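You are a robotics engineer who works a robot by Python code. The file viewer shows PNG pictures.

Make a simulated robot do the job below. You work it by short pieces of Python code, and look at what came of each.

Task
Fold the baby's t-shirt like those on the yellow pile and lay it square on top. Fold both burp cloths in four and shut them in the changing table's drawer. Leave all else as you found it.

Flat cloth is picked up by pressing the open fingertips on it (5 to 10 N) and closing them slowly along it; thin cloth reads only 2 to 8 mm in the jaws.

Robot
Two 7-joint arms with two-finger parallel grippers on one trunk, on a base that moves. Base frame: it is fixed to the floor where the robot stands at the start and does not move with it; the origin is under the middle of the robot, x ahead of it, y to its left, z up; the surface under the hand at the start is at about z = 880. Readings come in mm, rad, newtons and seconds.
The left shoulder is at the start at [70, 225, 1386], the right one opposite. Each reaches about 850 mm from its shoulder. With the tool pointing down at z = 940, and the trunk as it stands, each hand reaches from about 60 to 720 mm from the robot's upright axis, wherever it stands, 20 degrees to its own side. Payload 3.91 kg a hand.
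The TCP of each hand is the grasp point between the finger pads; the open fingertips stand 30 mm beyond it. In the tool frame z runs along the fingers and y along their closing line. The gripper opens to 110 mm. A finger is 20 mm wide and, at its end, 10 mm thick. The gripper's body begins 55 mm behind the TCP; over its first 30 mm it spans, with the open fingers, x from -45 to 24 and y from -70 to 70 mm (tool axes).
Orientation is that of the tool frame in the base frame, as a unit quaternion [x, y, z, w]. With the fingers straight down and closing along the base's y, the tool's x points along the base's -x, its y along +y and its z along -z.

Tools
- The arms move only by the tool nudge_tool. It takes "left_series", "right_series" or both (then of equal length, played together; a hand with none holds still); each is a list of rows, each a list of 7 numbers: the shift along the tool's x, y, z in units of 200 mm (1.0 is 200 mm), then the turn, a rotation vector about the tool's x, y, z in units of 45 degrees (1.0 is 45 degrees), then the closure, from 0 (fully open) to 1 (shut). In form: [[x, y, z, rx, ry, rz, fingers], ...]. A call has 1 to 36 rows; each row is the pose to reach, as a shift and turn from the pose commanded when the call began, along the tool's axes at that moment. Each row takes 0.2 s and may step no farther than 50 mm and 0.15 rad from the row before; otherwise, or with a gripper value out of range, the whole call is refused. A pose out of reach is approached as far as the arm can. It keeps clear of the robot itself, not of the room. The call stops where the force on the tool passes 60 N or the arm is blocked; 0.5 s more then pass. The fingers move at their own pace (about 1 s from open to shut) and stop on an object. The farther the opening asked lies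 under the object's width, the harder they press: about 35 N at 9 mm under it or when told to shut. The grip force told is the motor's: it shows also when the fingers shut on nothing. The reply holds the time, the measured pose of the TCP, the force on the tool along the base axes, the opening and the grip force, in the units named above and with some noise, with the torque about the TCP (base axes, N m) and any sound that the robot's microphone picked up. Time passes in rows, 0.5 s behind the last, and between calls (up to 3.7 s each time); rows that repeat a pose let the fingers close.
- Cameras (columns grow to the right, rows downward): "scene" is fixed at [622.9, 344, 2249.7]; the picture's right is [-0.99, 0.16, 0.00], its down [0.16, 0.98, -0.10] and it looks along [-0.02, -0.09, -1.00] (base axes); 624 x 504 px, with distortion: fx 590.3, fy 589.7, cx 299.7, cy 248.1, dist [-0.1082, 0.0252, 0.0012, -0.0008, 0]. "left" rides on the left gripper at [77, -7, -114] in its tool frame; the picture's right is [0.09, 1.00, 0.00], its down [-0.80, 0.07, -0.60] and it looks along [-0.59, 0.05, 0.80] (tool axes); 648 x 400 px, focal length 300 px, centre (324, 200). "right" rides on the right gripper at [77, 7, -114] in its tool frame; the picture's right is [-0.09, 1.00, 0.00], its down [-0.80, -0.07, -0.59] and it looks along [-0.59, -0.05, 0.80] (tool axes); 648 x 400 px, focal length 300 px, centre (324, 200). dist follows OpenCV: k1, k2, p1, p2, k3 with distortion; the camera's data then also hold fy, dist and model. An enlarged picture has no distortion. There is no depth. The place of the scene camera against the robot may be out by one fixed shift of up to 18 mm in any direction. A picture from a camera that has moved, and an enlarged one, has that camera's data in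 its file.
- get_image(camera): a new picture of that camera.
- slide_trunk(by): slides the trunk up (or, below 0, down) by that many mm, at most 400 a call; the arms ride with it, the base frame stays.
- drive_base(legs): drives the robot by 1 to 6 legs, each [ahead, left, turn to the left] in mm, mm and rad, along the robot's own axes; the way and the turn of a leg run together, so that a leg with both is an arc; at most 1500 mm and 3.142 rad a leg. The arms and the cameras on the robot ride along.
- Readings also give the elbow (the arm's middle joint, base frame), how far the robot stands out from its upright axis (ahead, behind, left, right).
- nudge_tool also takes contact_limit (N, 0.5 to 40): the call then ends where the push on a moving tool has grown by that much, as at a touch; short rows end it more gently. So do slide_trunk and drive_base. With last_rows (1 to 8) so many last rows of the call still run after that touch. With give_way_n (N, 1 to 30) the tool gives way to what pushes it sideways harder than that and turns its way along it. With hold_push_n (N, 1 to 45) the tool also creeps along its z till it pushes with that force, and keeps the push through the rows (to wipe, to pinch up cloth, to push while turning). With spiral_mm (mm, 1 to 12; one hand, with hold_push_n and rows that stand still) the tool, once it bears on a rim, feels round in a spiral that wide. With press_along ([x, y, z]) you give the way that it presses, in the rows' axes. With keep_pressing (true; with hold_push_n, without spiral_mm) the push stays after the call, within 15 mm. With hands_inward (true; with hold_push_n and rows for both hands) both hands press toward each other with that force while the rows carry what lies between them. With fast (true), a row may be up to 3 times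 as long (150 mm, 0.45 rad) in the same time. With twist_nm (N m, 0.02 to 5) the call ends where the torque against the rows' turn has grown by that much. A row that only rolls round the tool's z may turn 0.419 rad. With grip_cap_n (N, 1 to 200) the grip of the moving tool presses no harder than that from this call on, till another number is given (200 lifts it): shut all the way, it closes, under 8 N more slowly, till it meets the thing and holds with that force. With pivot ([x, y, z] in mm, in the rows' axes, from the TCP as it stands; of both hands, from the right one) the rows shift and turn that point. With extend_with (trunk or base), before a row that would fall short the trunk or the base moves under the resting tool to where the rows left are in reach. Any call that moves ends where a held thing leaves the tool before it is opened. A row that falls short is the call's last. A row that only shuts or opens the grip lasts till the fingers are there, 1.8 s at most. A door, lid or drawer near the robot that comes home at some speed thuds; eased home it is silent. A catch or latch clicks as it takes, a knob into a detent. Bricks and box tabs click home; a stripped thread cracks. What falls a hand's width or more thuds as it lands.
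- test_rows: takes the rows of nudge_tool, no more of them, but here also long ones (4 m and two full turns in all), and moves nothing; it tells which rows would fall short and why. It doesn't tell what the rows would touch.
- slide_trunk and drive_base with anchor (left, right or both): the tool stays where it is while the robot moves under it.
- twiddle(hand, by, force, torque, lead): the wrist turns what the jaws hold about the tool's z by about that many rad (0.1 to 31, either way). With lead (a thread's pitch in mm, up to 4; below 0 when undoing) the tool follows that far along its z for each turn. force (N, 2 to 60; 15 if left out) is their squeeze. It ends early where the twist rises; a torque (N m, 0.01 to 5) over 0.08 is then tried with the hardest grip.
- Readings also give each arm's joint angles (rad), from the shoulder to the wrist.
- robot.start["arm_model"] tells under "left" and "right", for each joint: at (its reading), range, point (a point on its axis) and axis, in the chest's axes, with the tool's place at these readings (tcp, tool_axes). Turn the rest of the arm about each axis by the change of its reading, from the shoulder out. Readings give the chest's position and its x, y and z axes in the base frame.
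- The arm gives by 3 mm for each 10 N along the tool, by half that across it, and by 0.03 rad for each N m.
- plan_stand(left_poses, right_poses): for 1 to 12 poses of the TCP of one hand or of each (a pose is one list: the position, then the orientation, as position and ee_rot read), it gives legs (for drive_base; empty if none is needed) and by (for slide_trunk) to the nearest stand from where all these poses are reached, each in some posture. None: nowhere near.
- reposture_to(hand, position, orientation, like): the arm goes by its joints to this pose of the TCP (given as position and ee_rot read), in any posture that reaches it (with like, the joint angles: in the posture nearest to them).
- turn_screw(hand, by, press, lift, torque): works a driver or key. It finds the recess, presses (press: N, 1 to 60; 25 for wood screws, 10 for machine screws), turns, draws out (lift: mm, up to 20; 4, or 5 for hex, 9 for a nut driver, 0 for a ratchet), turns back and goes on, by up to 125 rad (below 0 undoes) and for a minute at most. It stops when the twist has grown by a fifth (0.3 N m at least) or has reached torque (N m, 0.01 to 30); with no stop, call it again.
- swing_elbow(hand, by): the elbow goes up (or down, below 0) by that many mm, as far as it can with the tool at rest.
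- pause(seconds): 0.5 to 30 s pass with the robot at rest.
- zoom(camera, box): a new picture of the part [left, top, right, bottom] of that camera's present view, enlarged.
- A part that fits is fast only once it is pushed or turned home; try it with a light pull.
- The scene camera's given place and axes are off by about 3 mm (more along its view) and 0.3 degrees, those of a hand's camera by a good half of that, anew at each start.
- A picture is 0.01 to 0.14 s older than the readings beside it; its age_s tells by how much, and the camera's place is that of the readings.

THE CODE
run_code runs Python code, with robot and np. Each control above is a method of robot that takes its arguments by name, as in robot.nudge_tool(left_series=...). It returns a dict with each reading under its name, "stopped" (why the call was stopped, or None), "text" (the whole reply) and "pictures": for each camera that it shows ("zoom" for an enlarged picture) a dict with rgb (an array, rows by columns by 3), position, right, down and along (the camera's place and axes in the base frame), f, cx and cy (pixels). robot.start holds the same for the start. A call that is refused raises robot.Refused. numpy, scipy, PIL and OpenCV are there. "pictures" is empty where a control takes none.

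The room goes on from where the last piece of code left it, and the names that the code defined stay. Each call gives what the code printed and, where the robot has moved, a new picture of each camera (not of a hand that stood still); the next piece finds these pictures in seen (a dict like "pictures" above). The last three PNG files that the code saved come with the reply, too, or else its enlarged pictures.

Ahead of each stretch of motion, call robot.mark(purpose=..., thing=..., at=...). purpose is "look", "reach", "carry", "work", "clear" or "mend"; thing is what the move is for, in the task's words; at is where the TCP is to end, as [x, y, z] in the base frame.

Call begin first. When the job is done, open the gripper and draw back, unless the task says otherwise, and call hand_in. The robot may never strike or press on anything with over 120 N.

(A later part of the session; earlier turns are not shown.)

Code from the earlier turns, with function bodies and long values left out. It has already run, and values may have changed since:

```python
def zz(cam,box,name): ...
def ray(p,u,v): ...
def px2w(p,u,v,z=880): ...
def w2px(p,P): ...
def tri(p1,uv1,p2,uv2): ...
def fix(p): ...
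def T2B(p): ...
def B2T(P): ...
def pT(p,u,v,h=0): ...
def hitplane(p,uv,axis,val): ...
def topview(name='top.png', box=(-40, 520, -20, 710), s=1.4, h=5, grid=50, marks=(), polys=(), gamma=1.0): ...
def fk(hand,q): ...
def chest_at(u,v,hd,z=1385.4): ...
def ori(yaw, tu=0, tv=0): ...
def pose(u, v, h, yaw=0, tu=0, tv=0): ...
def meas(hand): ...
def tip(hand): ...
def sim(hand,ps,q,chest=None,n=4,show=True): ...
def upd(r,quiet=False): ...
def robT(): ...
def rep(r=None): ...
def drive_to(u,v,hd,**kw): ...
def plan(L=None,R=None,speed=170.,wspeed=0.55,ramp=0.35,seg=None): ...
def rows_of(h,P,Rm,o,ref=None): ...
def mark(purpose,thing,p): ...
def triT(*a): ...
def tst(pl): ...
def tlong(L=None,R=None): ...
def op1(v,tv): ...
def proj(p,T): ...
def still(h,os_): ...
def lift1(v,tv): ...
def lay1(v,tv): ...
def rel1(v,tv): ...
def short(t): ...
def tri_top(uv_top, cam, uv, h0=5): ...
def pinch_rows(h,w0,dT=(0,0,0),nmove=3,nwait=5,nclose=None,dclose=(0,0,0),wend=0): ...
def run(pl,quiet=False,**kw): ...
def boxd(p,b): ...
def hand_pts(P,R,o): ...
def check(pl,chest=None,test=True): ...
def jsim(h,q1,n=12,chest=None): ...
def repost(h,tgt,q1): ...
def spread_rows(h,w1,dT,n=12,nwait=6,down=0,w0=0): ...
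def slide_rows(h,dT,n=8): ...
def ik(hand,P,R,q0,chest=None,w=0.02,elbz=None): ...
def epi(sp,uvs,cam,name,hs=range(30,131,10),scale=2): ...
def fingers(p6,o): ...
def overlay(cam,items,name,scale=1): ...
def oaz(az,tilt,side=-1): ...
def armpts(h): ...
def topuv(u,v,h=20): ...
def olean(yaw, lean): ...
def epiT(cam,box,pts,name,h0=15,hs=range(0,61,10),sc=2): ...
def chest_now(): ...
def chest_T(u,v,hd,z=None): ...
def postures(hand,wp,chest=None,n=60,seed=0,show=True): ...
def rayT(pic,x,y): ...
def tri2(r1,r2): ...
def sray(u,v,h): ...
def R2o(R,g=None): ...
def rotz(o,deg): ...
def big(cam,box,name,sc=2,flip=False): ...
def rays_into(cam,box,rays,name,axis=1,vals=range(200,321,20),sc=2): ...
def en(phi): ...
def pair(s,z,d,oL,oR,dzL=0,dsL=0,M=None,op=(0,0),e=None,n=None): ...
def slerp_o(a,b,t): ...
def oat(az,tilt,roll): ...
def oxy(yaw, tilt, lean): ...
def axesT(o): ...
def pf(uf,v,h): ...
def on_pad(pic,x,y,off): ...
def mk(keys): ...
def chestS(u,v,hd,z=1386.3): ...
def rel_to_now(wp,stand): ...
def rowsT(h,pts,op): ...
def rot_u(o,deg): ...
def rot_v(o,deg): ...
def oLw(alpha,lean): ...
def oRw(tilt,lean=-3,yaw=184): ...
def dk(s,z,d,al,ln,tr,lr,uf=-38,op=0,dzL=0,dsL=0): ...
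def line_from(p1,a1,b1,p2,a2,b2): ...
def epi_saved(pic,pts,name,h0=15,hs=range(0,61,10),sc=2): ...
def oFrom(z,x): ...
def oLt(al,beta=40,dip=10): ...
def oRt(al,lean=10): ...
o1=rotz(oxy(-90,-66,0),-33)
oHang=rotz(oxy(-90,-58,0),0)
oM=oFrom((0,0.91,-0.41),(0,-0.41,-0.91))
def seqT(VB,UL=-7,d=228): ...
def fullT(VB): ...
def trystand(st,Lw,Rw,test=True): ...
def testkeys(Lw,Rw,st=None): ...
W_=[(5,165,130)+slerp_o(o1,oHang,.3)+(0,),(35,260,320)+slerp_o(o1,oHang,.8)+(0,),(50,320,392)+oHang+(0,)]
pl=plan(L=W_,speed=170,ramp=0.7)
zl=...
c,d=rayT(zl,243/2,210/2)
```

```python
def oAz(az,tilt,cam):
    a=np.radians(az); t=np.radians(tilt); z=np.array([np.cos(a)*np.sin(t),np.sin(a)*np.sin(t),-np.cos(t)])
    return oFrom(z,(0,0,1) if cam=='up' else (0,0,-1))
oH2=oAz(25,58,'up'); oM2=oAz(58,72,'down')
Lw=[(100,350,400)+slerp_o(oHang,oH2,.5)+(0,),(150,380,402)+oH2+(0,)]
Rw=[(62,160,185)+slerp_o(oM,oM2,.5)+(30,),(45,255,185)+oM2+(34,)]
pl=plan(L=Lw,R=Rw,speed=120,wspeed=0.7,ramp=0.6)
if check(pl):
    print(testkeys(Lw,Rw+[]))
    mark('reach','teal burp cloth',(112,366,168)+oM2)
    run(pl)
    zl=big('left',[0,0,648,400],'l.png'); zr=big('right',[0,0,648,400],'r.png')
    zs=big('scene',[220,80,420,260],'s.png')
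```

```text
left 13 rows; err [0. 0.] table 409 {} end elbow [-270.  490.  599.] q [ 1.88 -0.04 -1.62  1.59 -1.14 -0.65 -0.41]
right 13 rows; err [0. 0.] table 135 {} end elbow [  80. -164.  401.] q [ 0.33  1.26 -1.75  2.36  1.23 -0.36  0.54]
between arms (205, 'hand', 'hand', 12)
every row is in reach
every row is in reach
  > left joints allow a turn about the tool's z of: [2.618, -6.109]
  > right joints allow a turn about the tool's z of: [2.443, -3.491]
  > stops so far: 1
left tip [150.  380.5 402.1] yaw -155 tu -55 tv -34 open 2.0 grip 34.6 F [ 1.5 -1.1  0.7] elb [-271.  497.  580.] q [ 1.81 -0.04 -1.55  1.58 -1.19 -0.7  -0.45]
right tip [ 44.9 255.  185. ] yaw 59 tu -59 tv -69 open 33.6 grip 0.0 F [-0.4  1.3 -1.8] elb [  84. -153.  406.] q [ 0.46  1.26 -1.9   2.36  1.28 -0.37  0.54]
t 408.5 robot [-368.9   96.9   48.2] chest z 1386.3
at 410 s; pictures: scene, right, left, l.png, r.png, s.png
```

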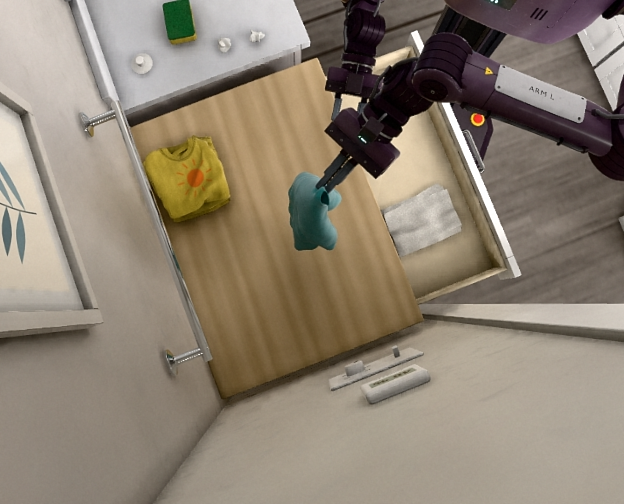

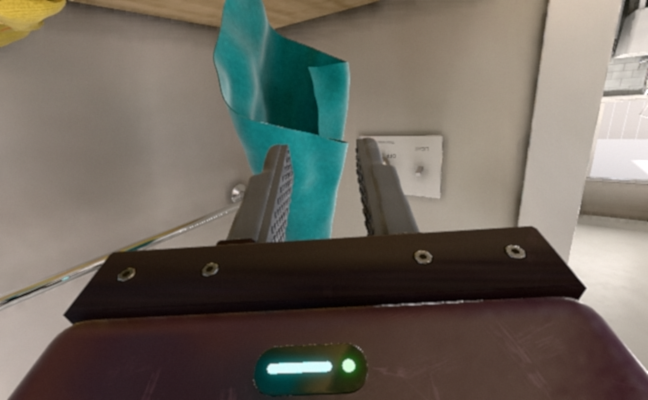

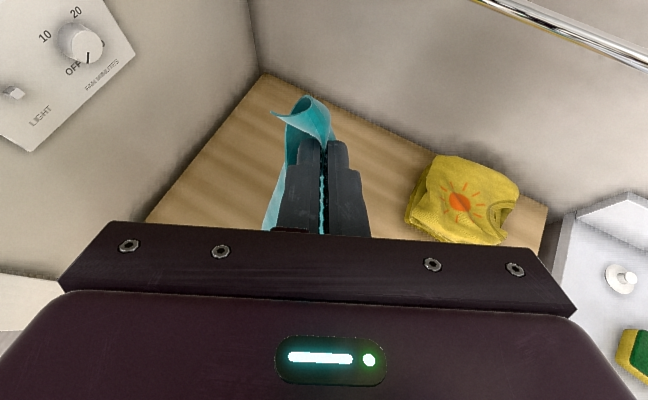

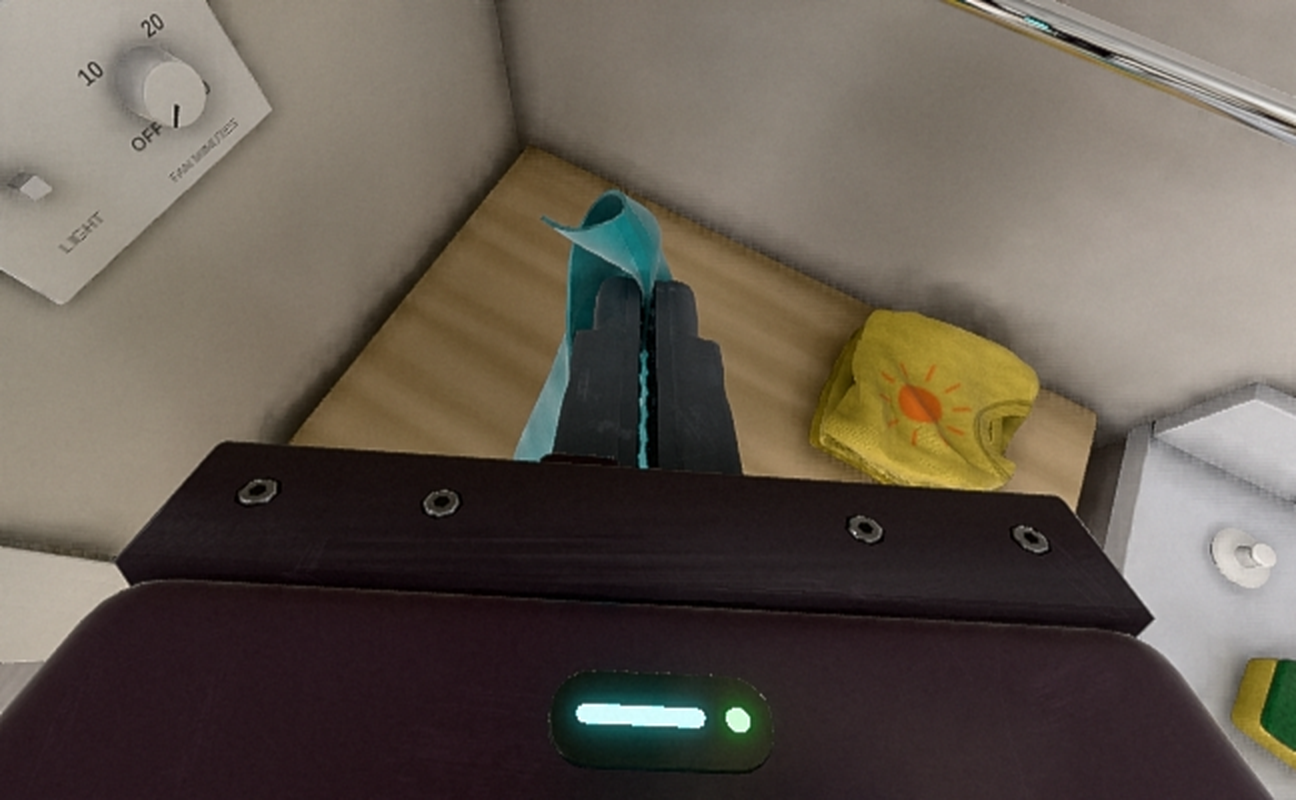

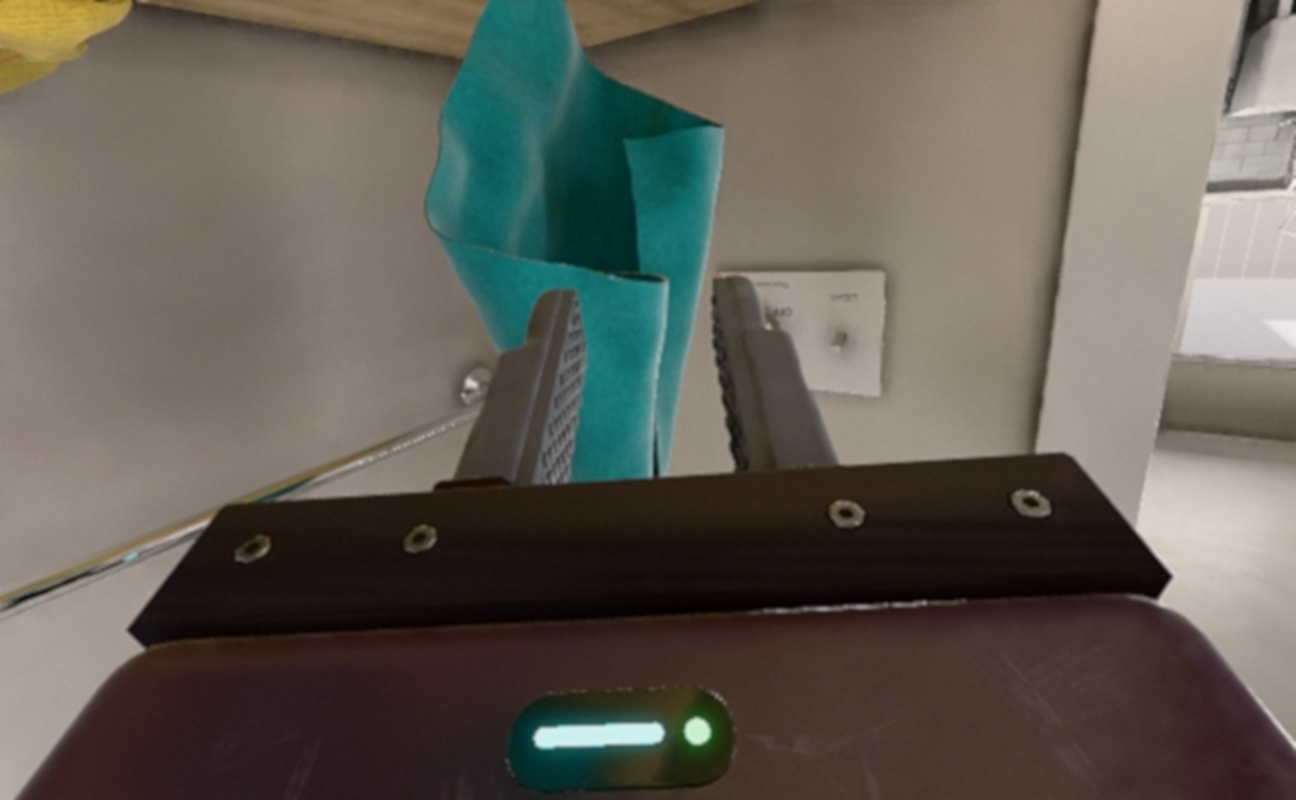

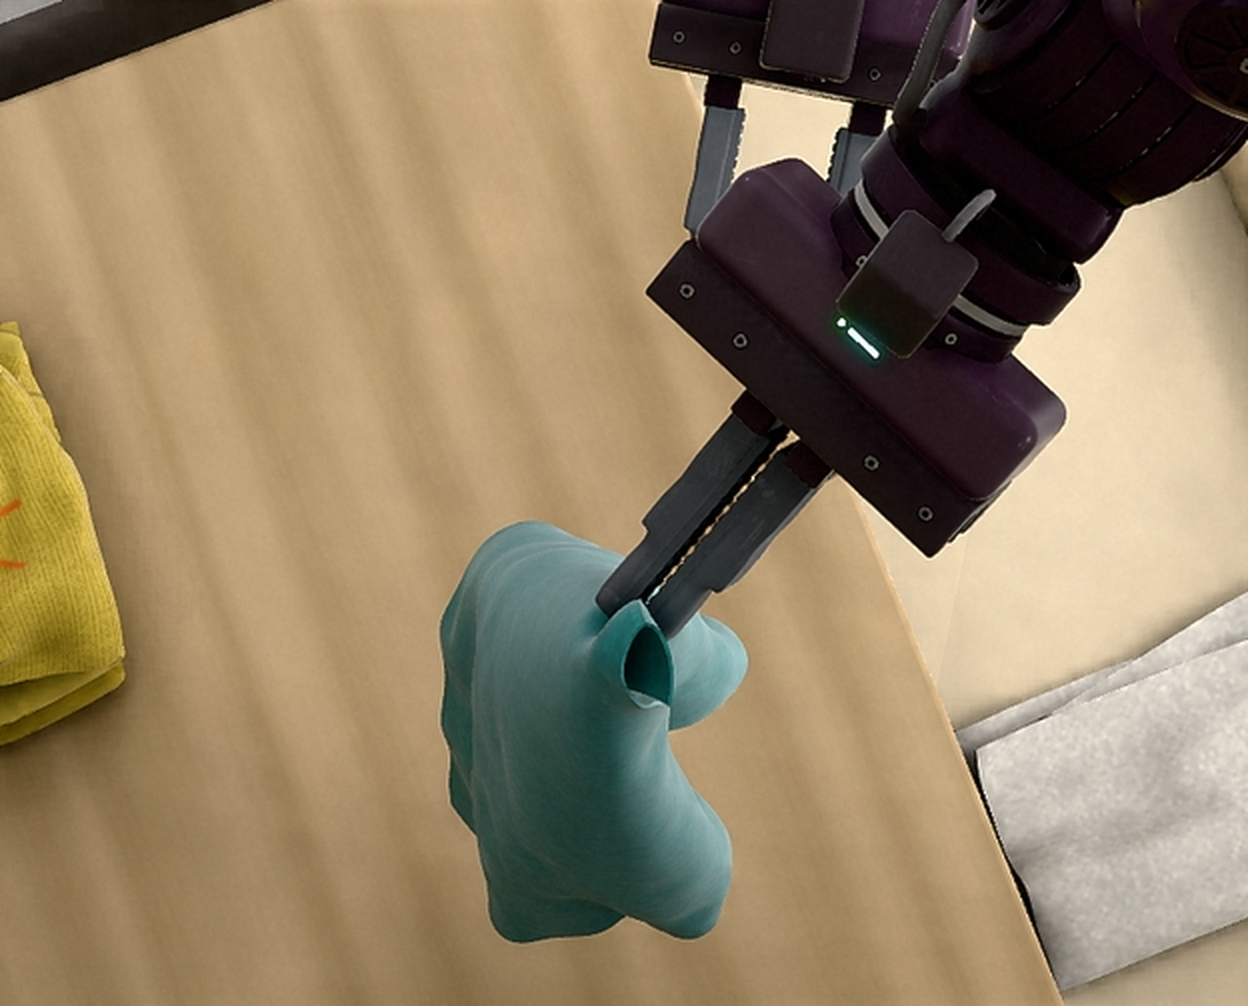

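```python
topview('top.png',box=(-40,260,280,520),s=4,h=10,grid=20,gamma=0.8)
for nm,px in [('c2',(625,140)),('lobe2',(722,126)),('lobe4',(667,280)),('rim',(428,215)),('top1',(490,0)),('top2',(568,0)),('notch',(583,47))]:
    c,d=rayT(zr,px[0]/2,px[1]/2)
    print(nm,[np.round(c+d*(v-c[1])/d[1]) for v in (340,380,420,460)])
```

```text
c2 [array([107., 340., 131.]), array([135., 380., 127.]), array([164., 420., 122.]), array([192., 460., 118.])]
lobe2 [array([ 63., 340., 132.]), array([ 83., 380., 127.]), array([103., 420., 123.]), array([123., 460., 118.])]
lobe4 [array([ 92., 340., 188.]), array([117., 380., 194.]), array([142., 420., 200.]), array([168., 460., 206.])]
rim [array([242., 340., 153.]), array([295., 380., 153.]), array([348., 420., 152.]), array([400., 460., 152.])]
top1 [array([172., 340.,  67.]), array([212., 380.,  51.]), array([253., 420.,  35.]), array([293., 460.,  19.])]
top2 [array([129., 340.,  77.]), array([161., 380.,  62.]), array([194., 420.,  48.]), array([226., 460.,  33.])]
notch [array([124., 340.,  95.]), array([155., 380.,  83.]), array([186., 420.,  72.]), array([218., 460.,  61.])]
at 414 s; pictures: top.png
```

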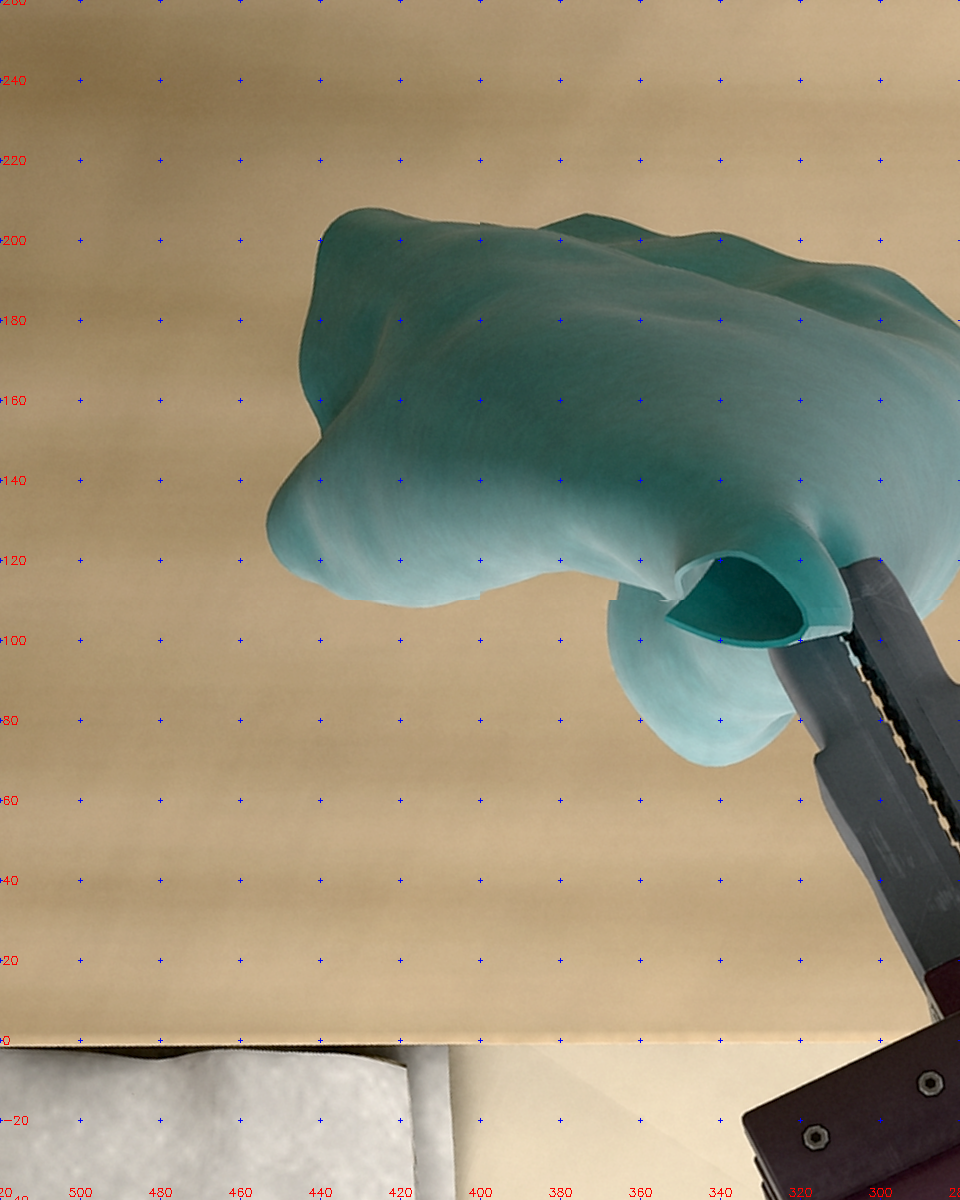

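```python
oH3=oAz(25,52,'up')
VG=450
def arc(a): return (-2+349*np.sin(np.radians(a)),VG,349*np.cos(np.radians(a)))
Lw=[(30,425,402)+slerp_o(oH2,oH3,.5)+(0,),(-58,VG,392)+oH3+(0,),(-66,VG,355)+oH3+(0,),arc(-2)+oH3+(0,),arc(12)+oH3+(0,),(140,VG,305)+oH2+(0,)]
Lrest=[(165,VG,220)+oH2+(0,),(175,VG,120)+oH2+(0,)]
print(testkeys(Lw+Lrest,None))
pl=plan(L=Lw+Lrest,speed=130)
check(pl)
```

```text
every row is in reach
left 28 rows; err [0. 0.] table 127 {} end elbow [-242.  476.  472.] q [ 1.49 -0.16 -2.27  1.21 -0.3  -0.7  -0.71]
between arms (97, 'wrist', 'hand', 27)
every row is in reach
at 415 s; pictures: scene
```

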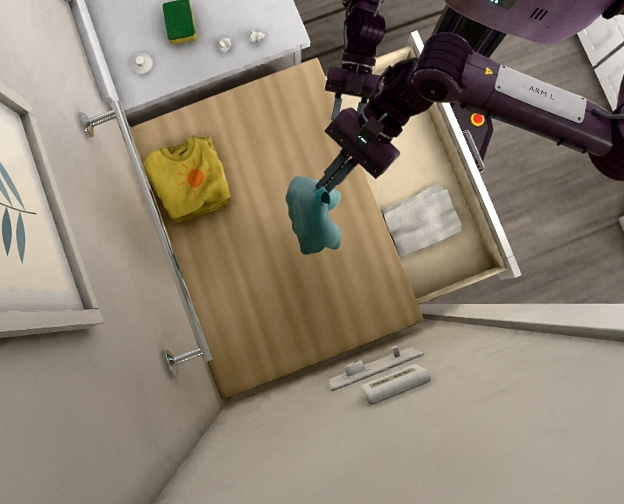

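```python
Lw=[(30,425,402)+slerp_o(oH2,oH3,.5)+(0,),(-62,VG,395)+oH3+(0,),(-72,VG,352)+oH3+(0,)]
pl=plan(L=Lw,speed=110,ramp=0.6)
if check(pl):
    mark('mend','teal burp cloth',Lw[-1])
    run(pl)
    topview('top.png',box=(-200,100,330,600),s=3.5,h=0,grid=20,gamma=0.8)
    zr=big('right',[0,0,648,400],'r.png')
```

```text
left 16 rows; err [0. 0.] table 409 {} end elbow [-446.  578.  618.] q [ 2.03  0.62 -1.78  2.41 -1.15 -0.61 -0.21]
between arms (205, 'hand', 'hand', 1)
every row is in reach
  > left joints allow a turn about the tool's z of: [2.967, -3.316]
  > stops so far: 1
left tip [-72.3 449.3 351. ] yaw -155 tu -49 tv -28 open 2.0 grip 35.4 F [ 2.1 -0.4  0.8] elb [-444.  585.  602.] q [ 1.95  0.61 -1.71  2.41 -1.22 -0.63 -0.21]
right tip [ 44.5 255.3 185. ] yaw 59 tu -58 tv -69 open 33.6 grip 0.1 F [-0.7  1.3 -1.7] elb [  83. -154.  408.] q [ 0.46  1.26 -1.9   2.35  1.27 -0.36  0.55]
t 419.2 robot [-368.9   96.9   48.2] chest z 1387.1
at 421 s; pictures: scene, left, top.png, r.png
```

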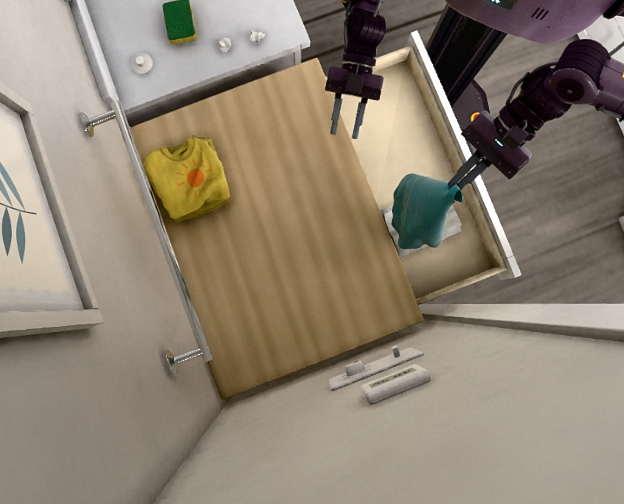

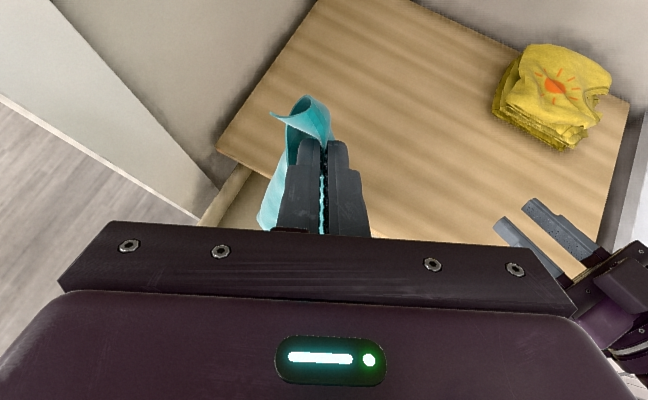

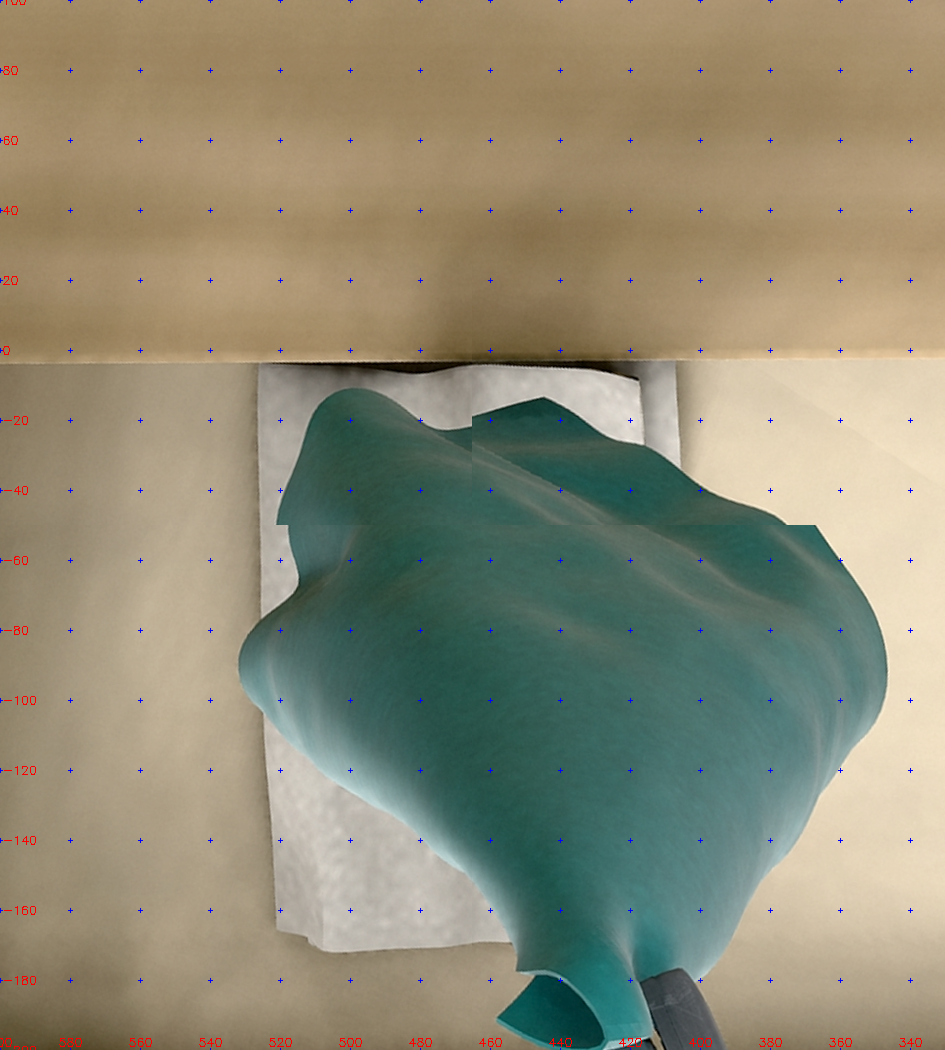

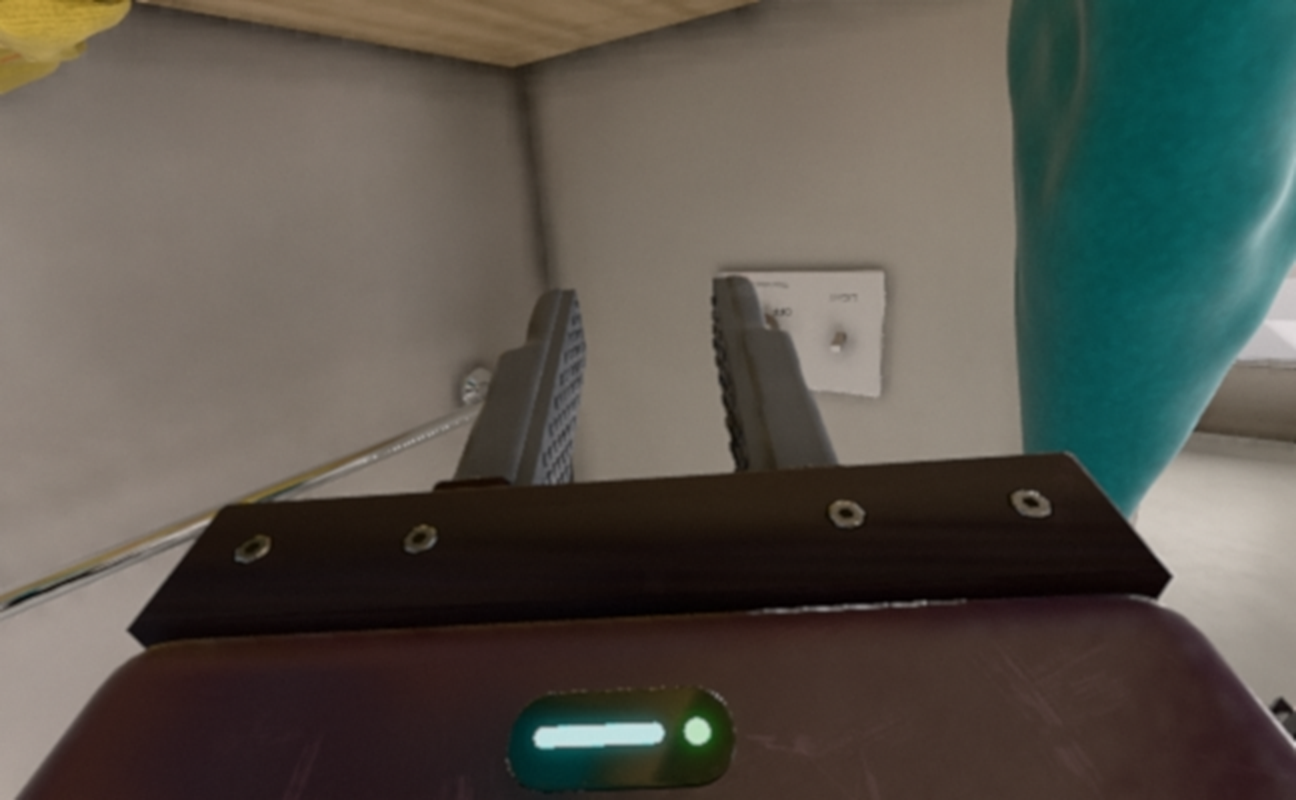

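```python
Lw=[(-50,VG,340)+oH3+(0,),(-2,VG,343)+oH3+(0,),(70,VG,332)+oH3+(0,),(140,VG,296)+oH2+(0,),(165,VG,250)+oH2+(0,)]
pl=plan(L=Lw,speed=100,ramp=0.5)
if check(pl):
    mark('mend','teal burp cloth',Lw[-1])
    run(pl)
    topview('top.png',box=(-100,260,300,620),s=3,h=0,grid=20,gamma=0.8)
    zr=big('right',[0,0,648,400],'r.png')
```

```text
left 17 rows; err [0. 0.] table 257 {} end elbow [-275.  515.  535.] q [ 1.68  0.02 -1.98  1.48 -0.6  -0.72 -0.68]
between arms (140, 'wrist', 'hand', 16)
every row is in reach
  > left joints allow a turn about the tool's z of: [1.396, -4.189]
  > stops so far: 1
left tip [165.6 451.5 251.1] yaw -155 tu -56 tv -35 open 2.0 grip 34.9 F [ 0.4 -1.1 -2.3] elb [-280.  518.  532.] q [ 1.67  0.03 -1.96  1.49 -0.61 -0.74 -0.7 ]
right tip [ 44.9 255.2 185. ] yaw 59 tu -59 tv -69 open 33.6 grip 0.1 F [-0.7  1.6 -1.9] elb [  84. -153.  407.] q [ 0.46  1.25 -1.9   2.35  1.28 -0.36  0.55]
t 425.6 robot [-368.9   96.9   48.2] chest z 1387.7
at 426 s; pictures: scene, left, top.png, r.png
```

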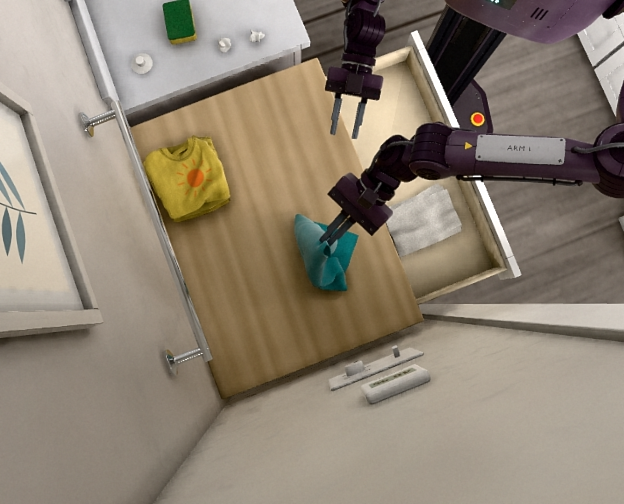

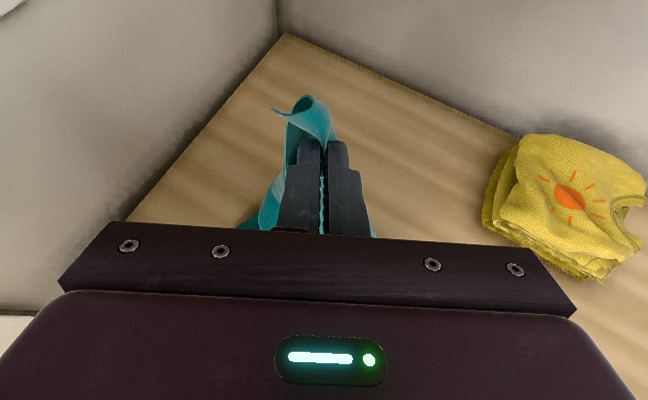

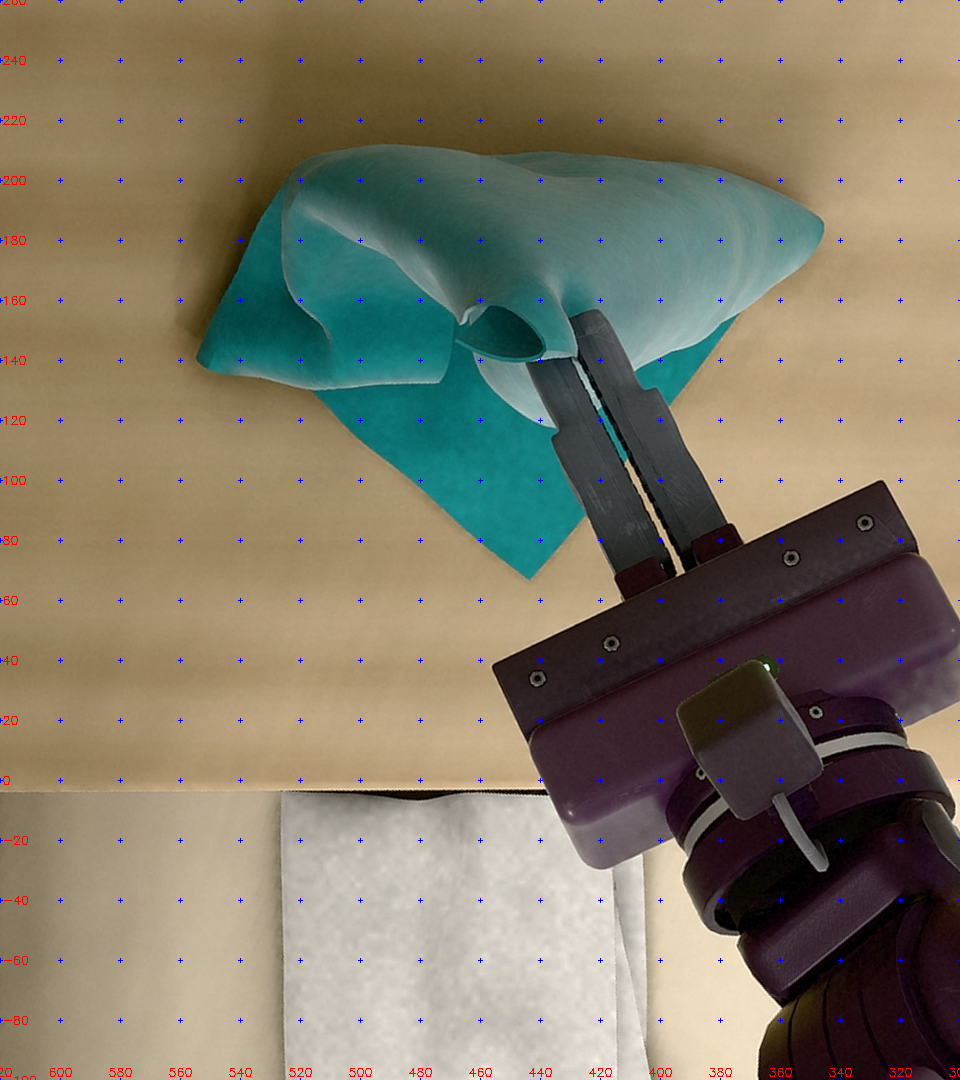

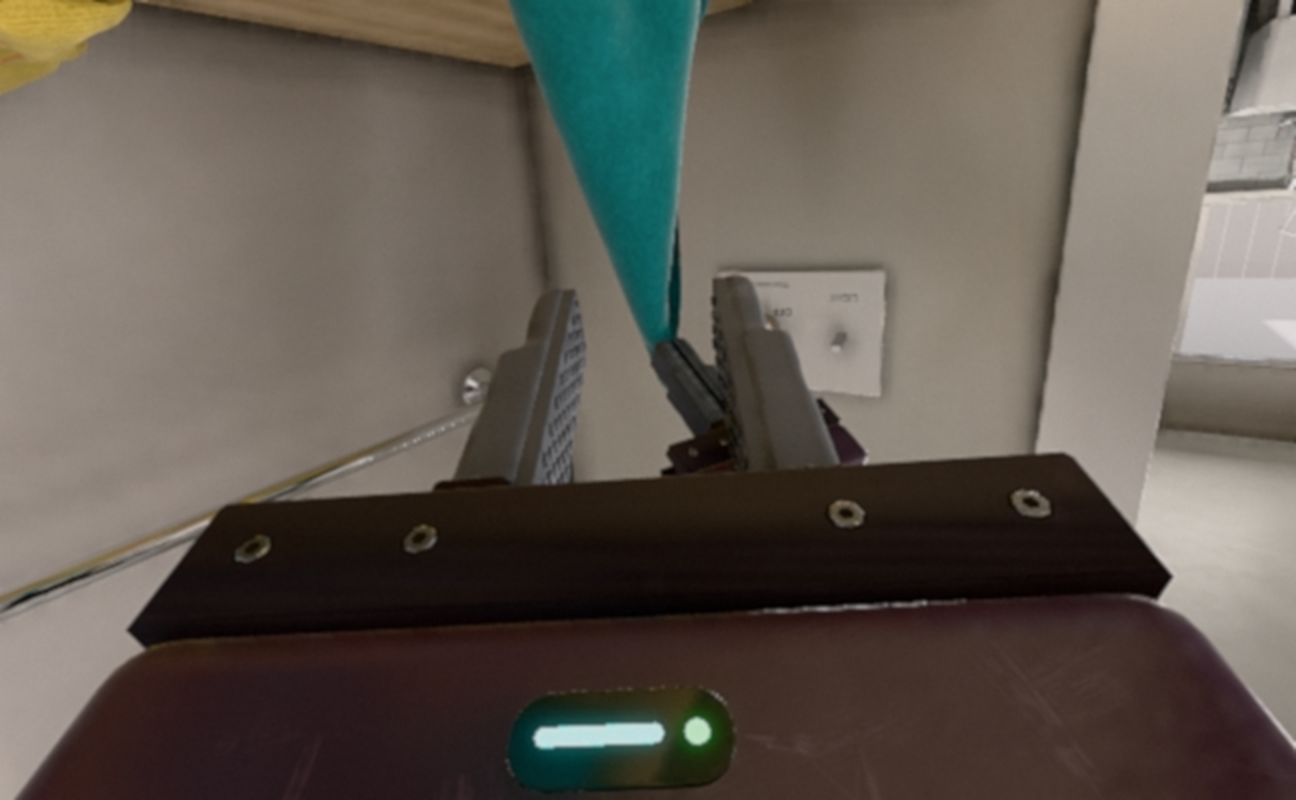

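```python
Lw=[(115,VG,335)+oH2+(0,),(20,VG-3,396)+oH3+(0,),(-58,VG-5,394)+oH3+(0,),(-68,VG-5,362)+oH3+(0,),(-30,VG-5,338)+oH3+(0,),(62,VG-5,250)+oH3+(0,),(130,VG-5,186)+oH2+(0,)]
pl=plan(L=Lw,speed=130,ramp=0.4,seg=[None,None,0.9,0.7,0.6,None,None])
if check(pl):
    mark('mend','teal burp cloth',Lw[-1])
    run(pl)
    topview('top.png',box=(-100,260,300,620),s=3,h=0,grid=20,gamma=0.8)
```

```text
left 30 rows; err [0. 0.] table 193 {} end elbow [-272.  514.  525.] q [ 1.66  0.01 -2.17  1.56 -0.45 -0.81 -0.63]
between arms (100, 'wrist', 'hand', 29)
every row is in reach
  > left joints allow a turn about the tool's z of: [1.396, -4.363]
  > stops so far: 1
left tip [130.1 444.4 186.6] yaw -155 tu -55 tv -34 open 2.0 grip 35.2 F [-0.8 -0.4  1.7] elb [-288.  526.  506.] q [ 1.59  0.06 -2.08  1.56 -0.45 -0.84 -0.74]
right tip [ 45.  255.1 185. ] yaw 59 tu -59 tv -69 open 33.6 grip 0.0 F [-0.6  2.3 -2. ] elb [  84. -153.  407.] q [ 0.46  1.26 -1.9   2.36  1.28 -0.36  0.54]
t 432.1 robot [-368.9   96.9   48.2] chest z 1386.9
at 433 s; pictures: scene, left, top.png
```

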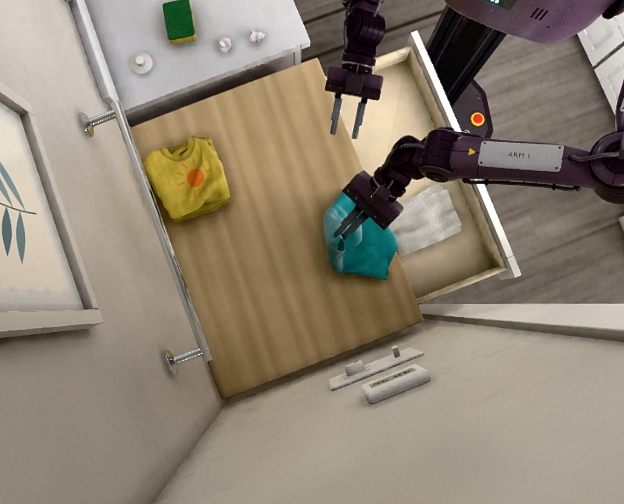

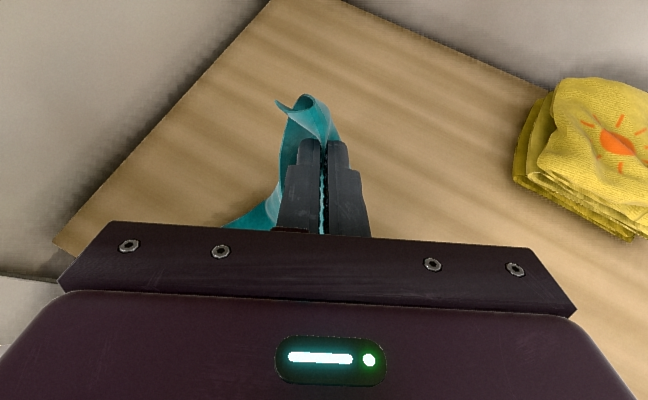

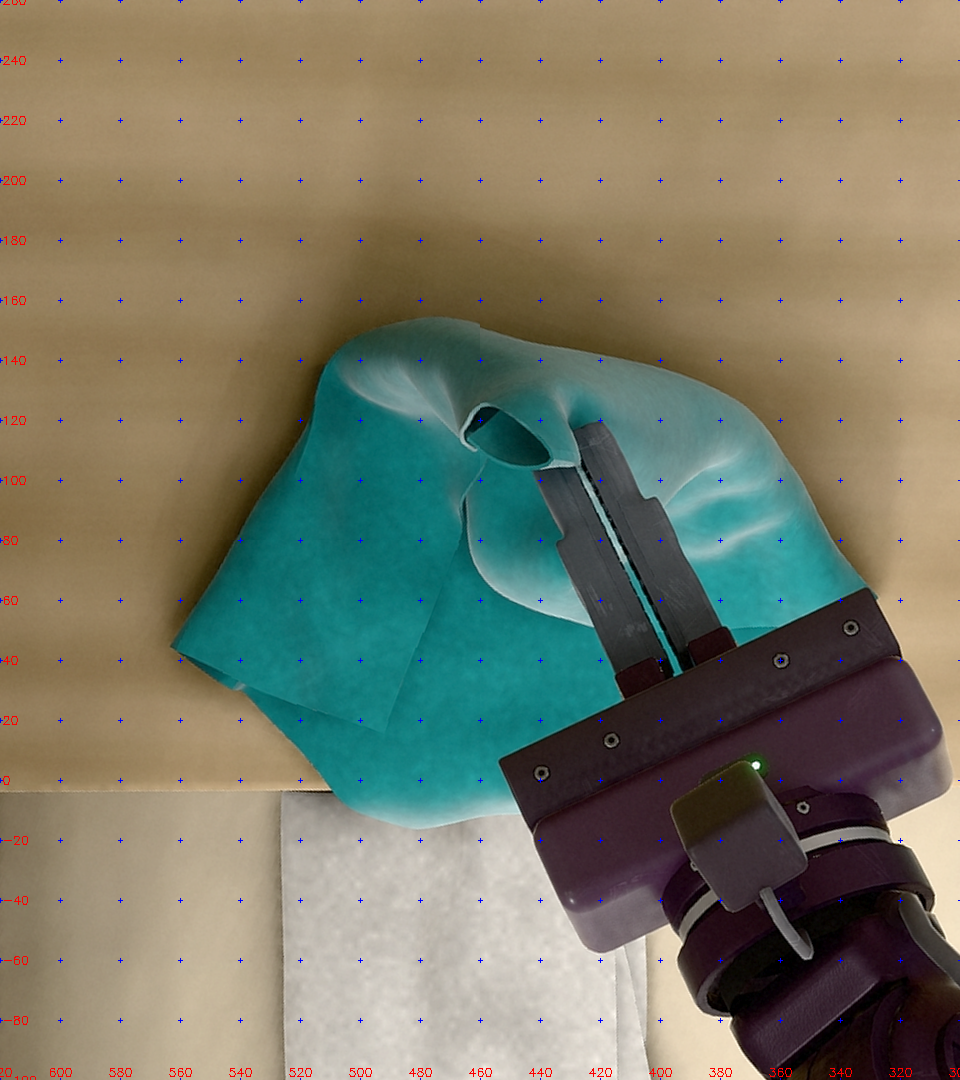

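```python
oH4=oAz(32,58,'up')
Lw=[(200,438,160)+oH4+(0,)]
pl=plan(L=Lw,speed=80)
if check(pl):
    mark('mend','teal burp cloth',Lw[-1])
    run(pl)
    topview('top.png',box=(-100,260,300,620),s=3,h=0,grid=20,gamma=0.8)
```

```text
left 7 rows; err [0. 0.] table 167 {} end elbow [-235.  462.  458.] q [ 1.43 -0.2  -2.02  1.11 -0.51 -0.8  -0.75]
between arms (85, 'wrist', 'hand', 5)
every row is in reach
  > left joints allow a turn about the tool's z of: [0.698, -3.316]
  > stops so far: 1
left tip [199.3 438.4 159.6] yaw -149 tu -54 tv -40 open 2.0 grip 34.7 F [ 0.7 -0.6  0. ] elb [-240.  464.  459.] q [ 1.43 -0.2  -2.02  1.12 -0.51 -0.8  -0.76]
right tip [ 44.6 255.4 185. ] yaw 59 tu -58 tv -69 open 33.6 grip 0.0 F [-0.5  2.1 -1.9] elb [  84. -153.  406.] q [ 0.46  1.25 -1.9   2.36  1.28 -0.37  0.54]
t 434.5 robot [-368.8   96.9   48.2] chest z 1386.9
at 435 s; pictures: scene, left, top.png
```

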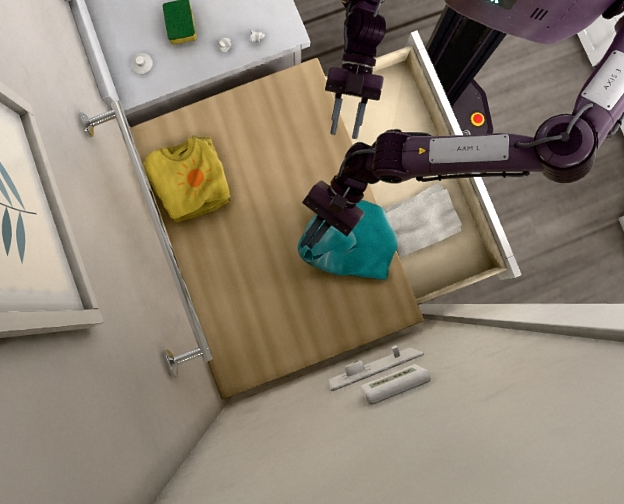

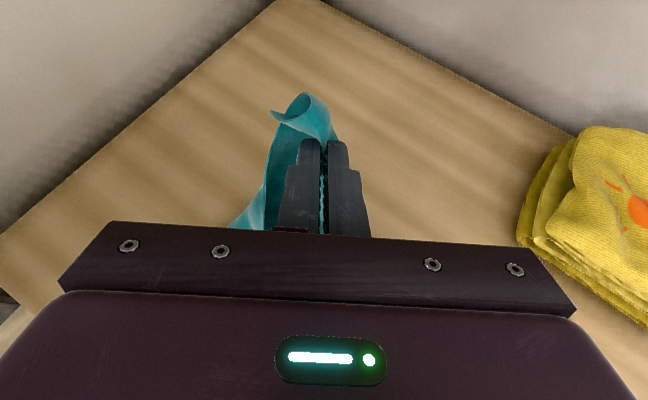

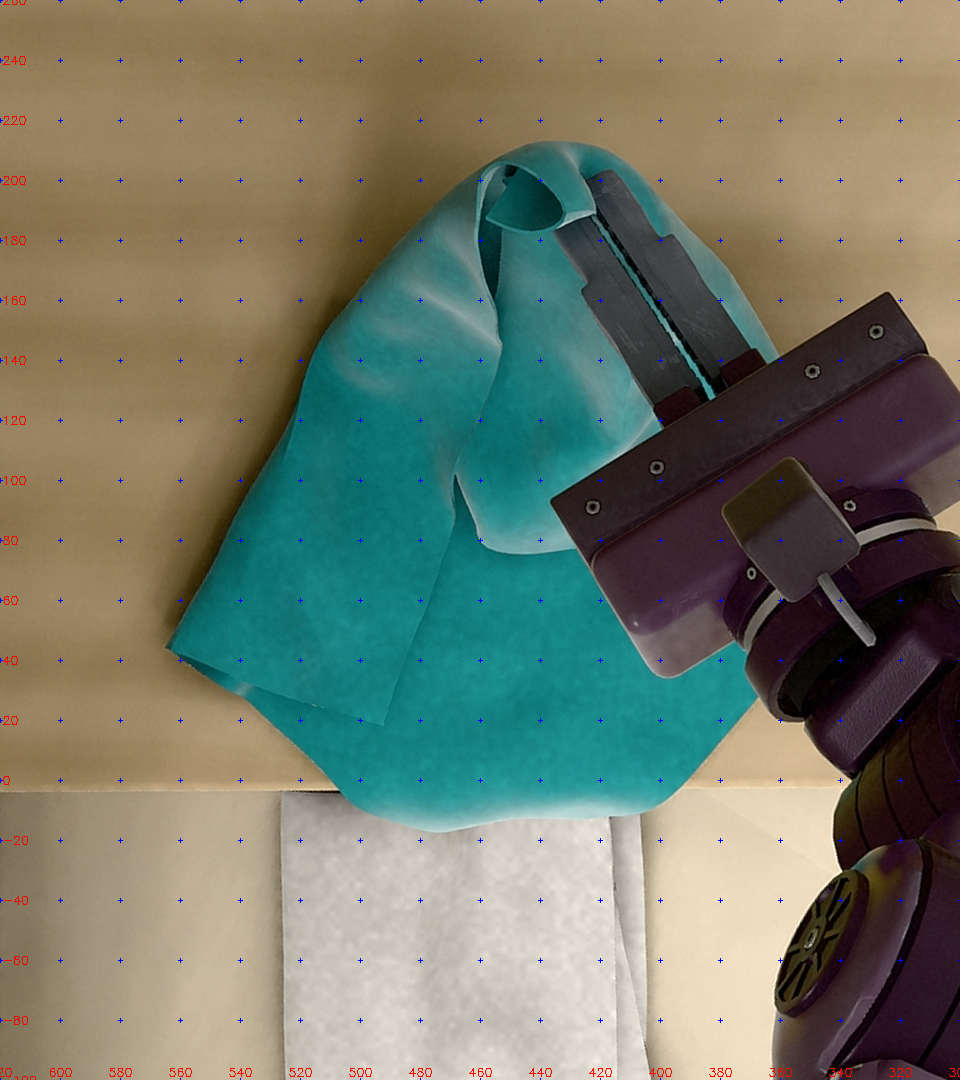

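```python
Lw=[(210,438,222)+oH4+(0,)]
pl=plan(L=Lw,speed=70)
if check(pl):
    mark('mend','teal burp cloth',Lw[-1])
    run(pl)
    topview('top.png',box=(-100,260,300,620),s=3,h=0,grid=20,gamma=0.8)
```

```text
left 7 rows; err [0. 0.] table 170 {} end elbow [-236.  470.  484.] q [ 1.51 -0.17 -1.88  1.16 -0.65 -0.79 -0.74]
between arms (86, 'wrist', 'hand', 0)
every row is in reach
  > left joints allow a turn about the tool's z of: [0.873, -3.491]
  > stops so far: 1
left tip [210.2 438.6 222.2] yaw -148 tu -54 tv -41 open 2.0 grip 35.3 F [ 2.5 -0.9 -2.1] elb [-240.  470.  488.] q [ 1.52 -0.18 -1.9   1.17 -0.65 -0.79 -0.72]
right tip [ 44.9 255.1 184.9] yaw 59 tu -58 tv -69 open 33.6 grip 0.0 F [-0.4  2.2 -1.7] elb [  84. -153.  407.] q [ 0.46  1.25 -1.9   2.36  1.28 -0.36  0.54]
t 436.6 robot [-368.8   96.9   48.2] chest z 1387.3
at 437 s; pictures: scene, left, top.png
```

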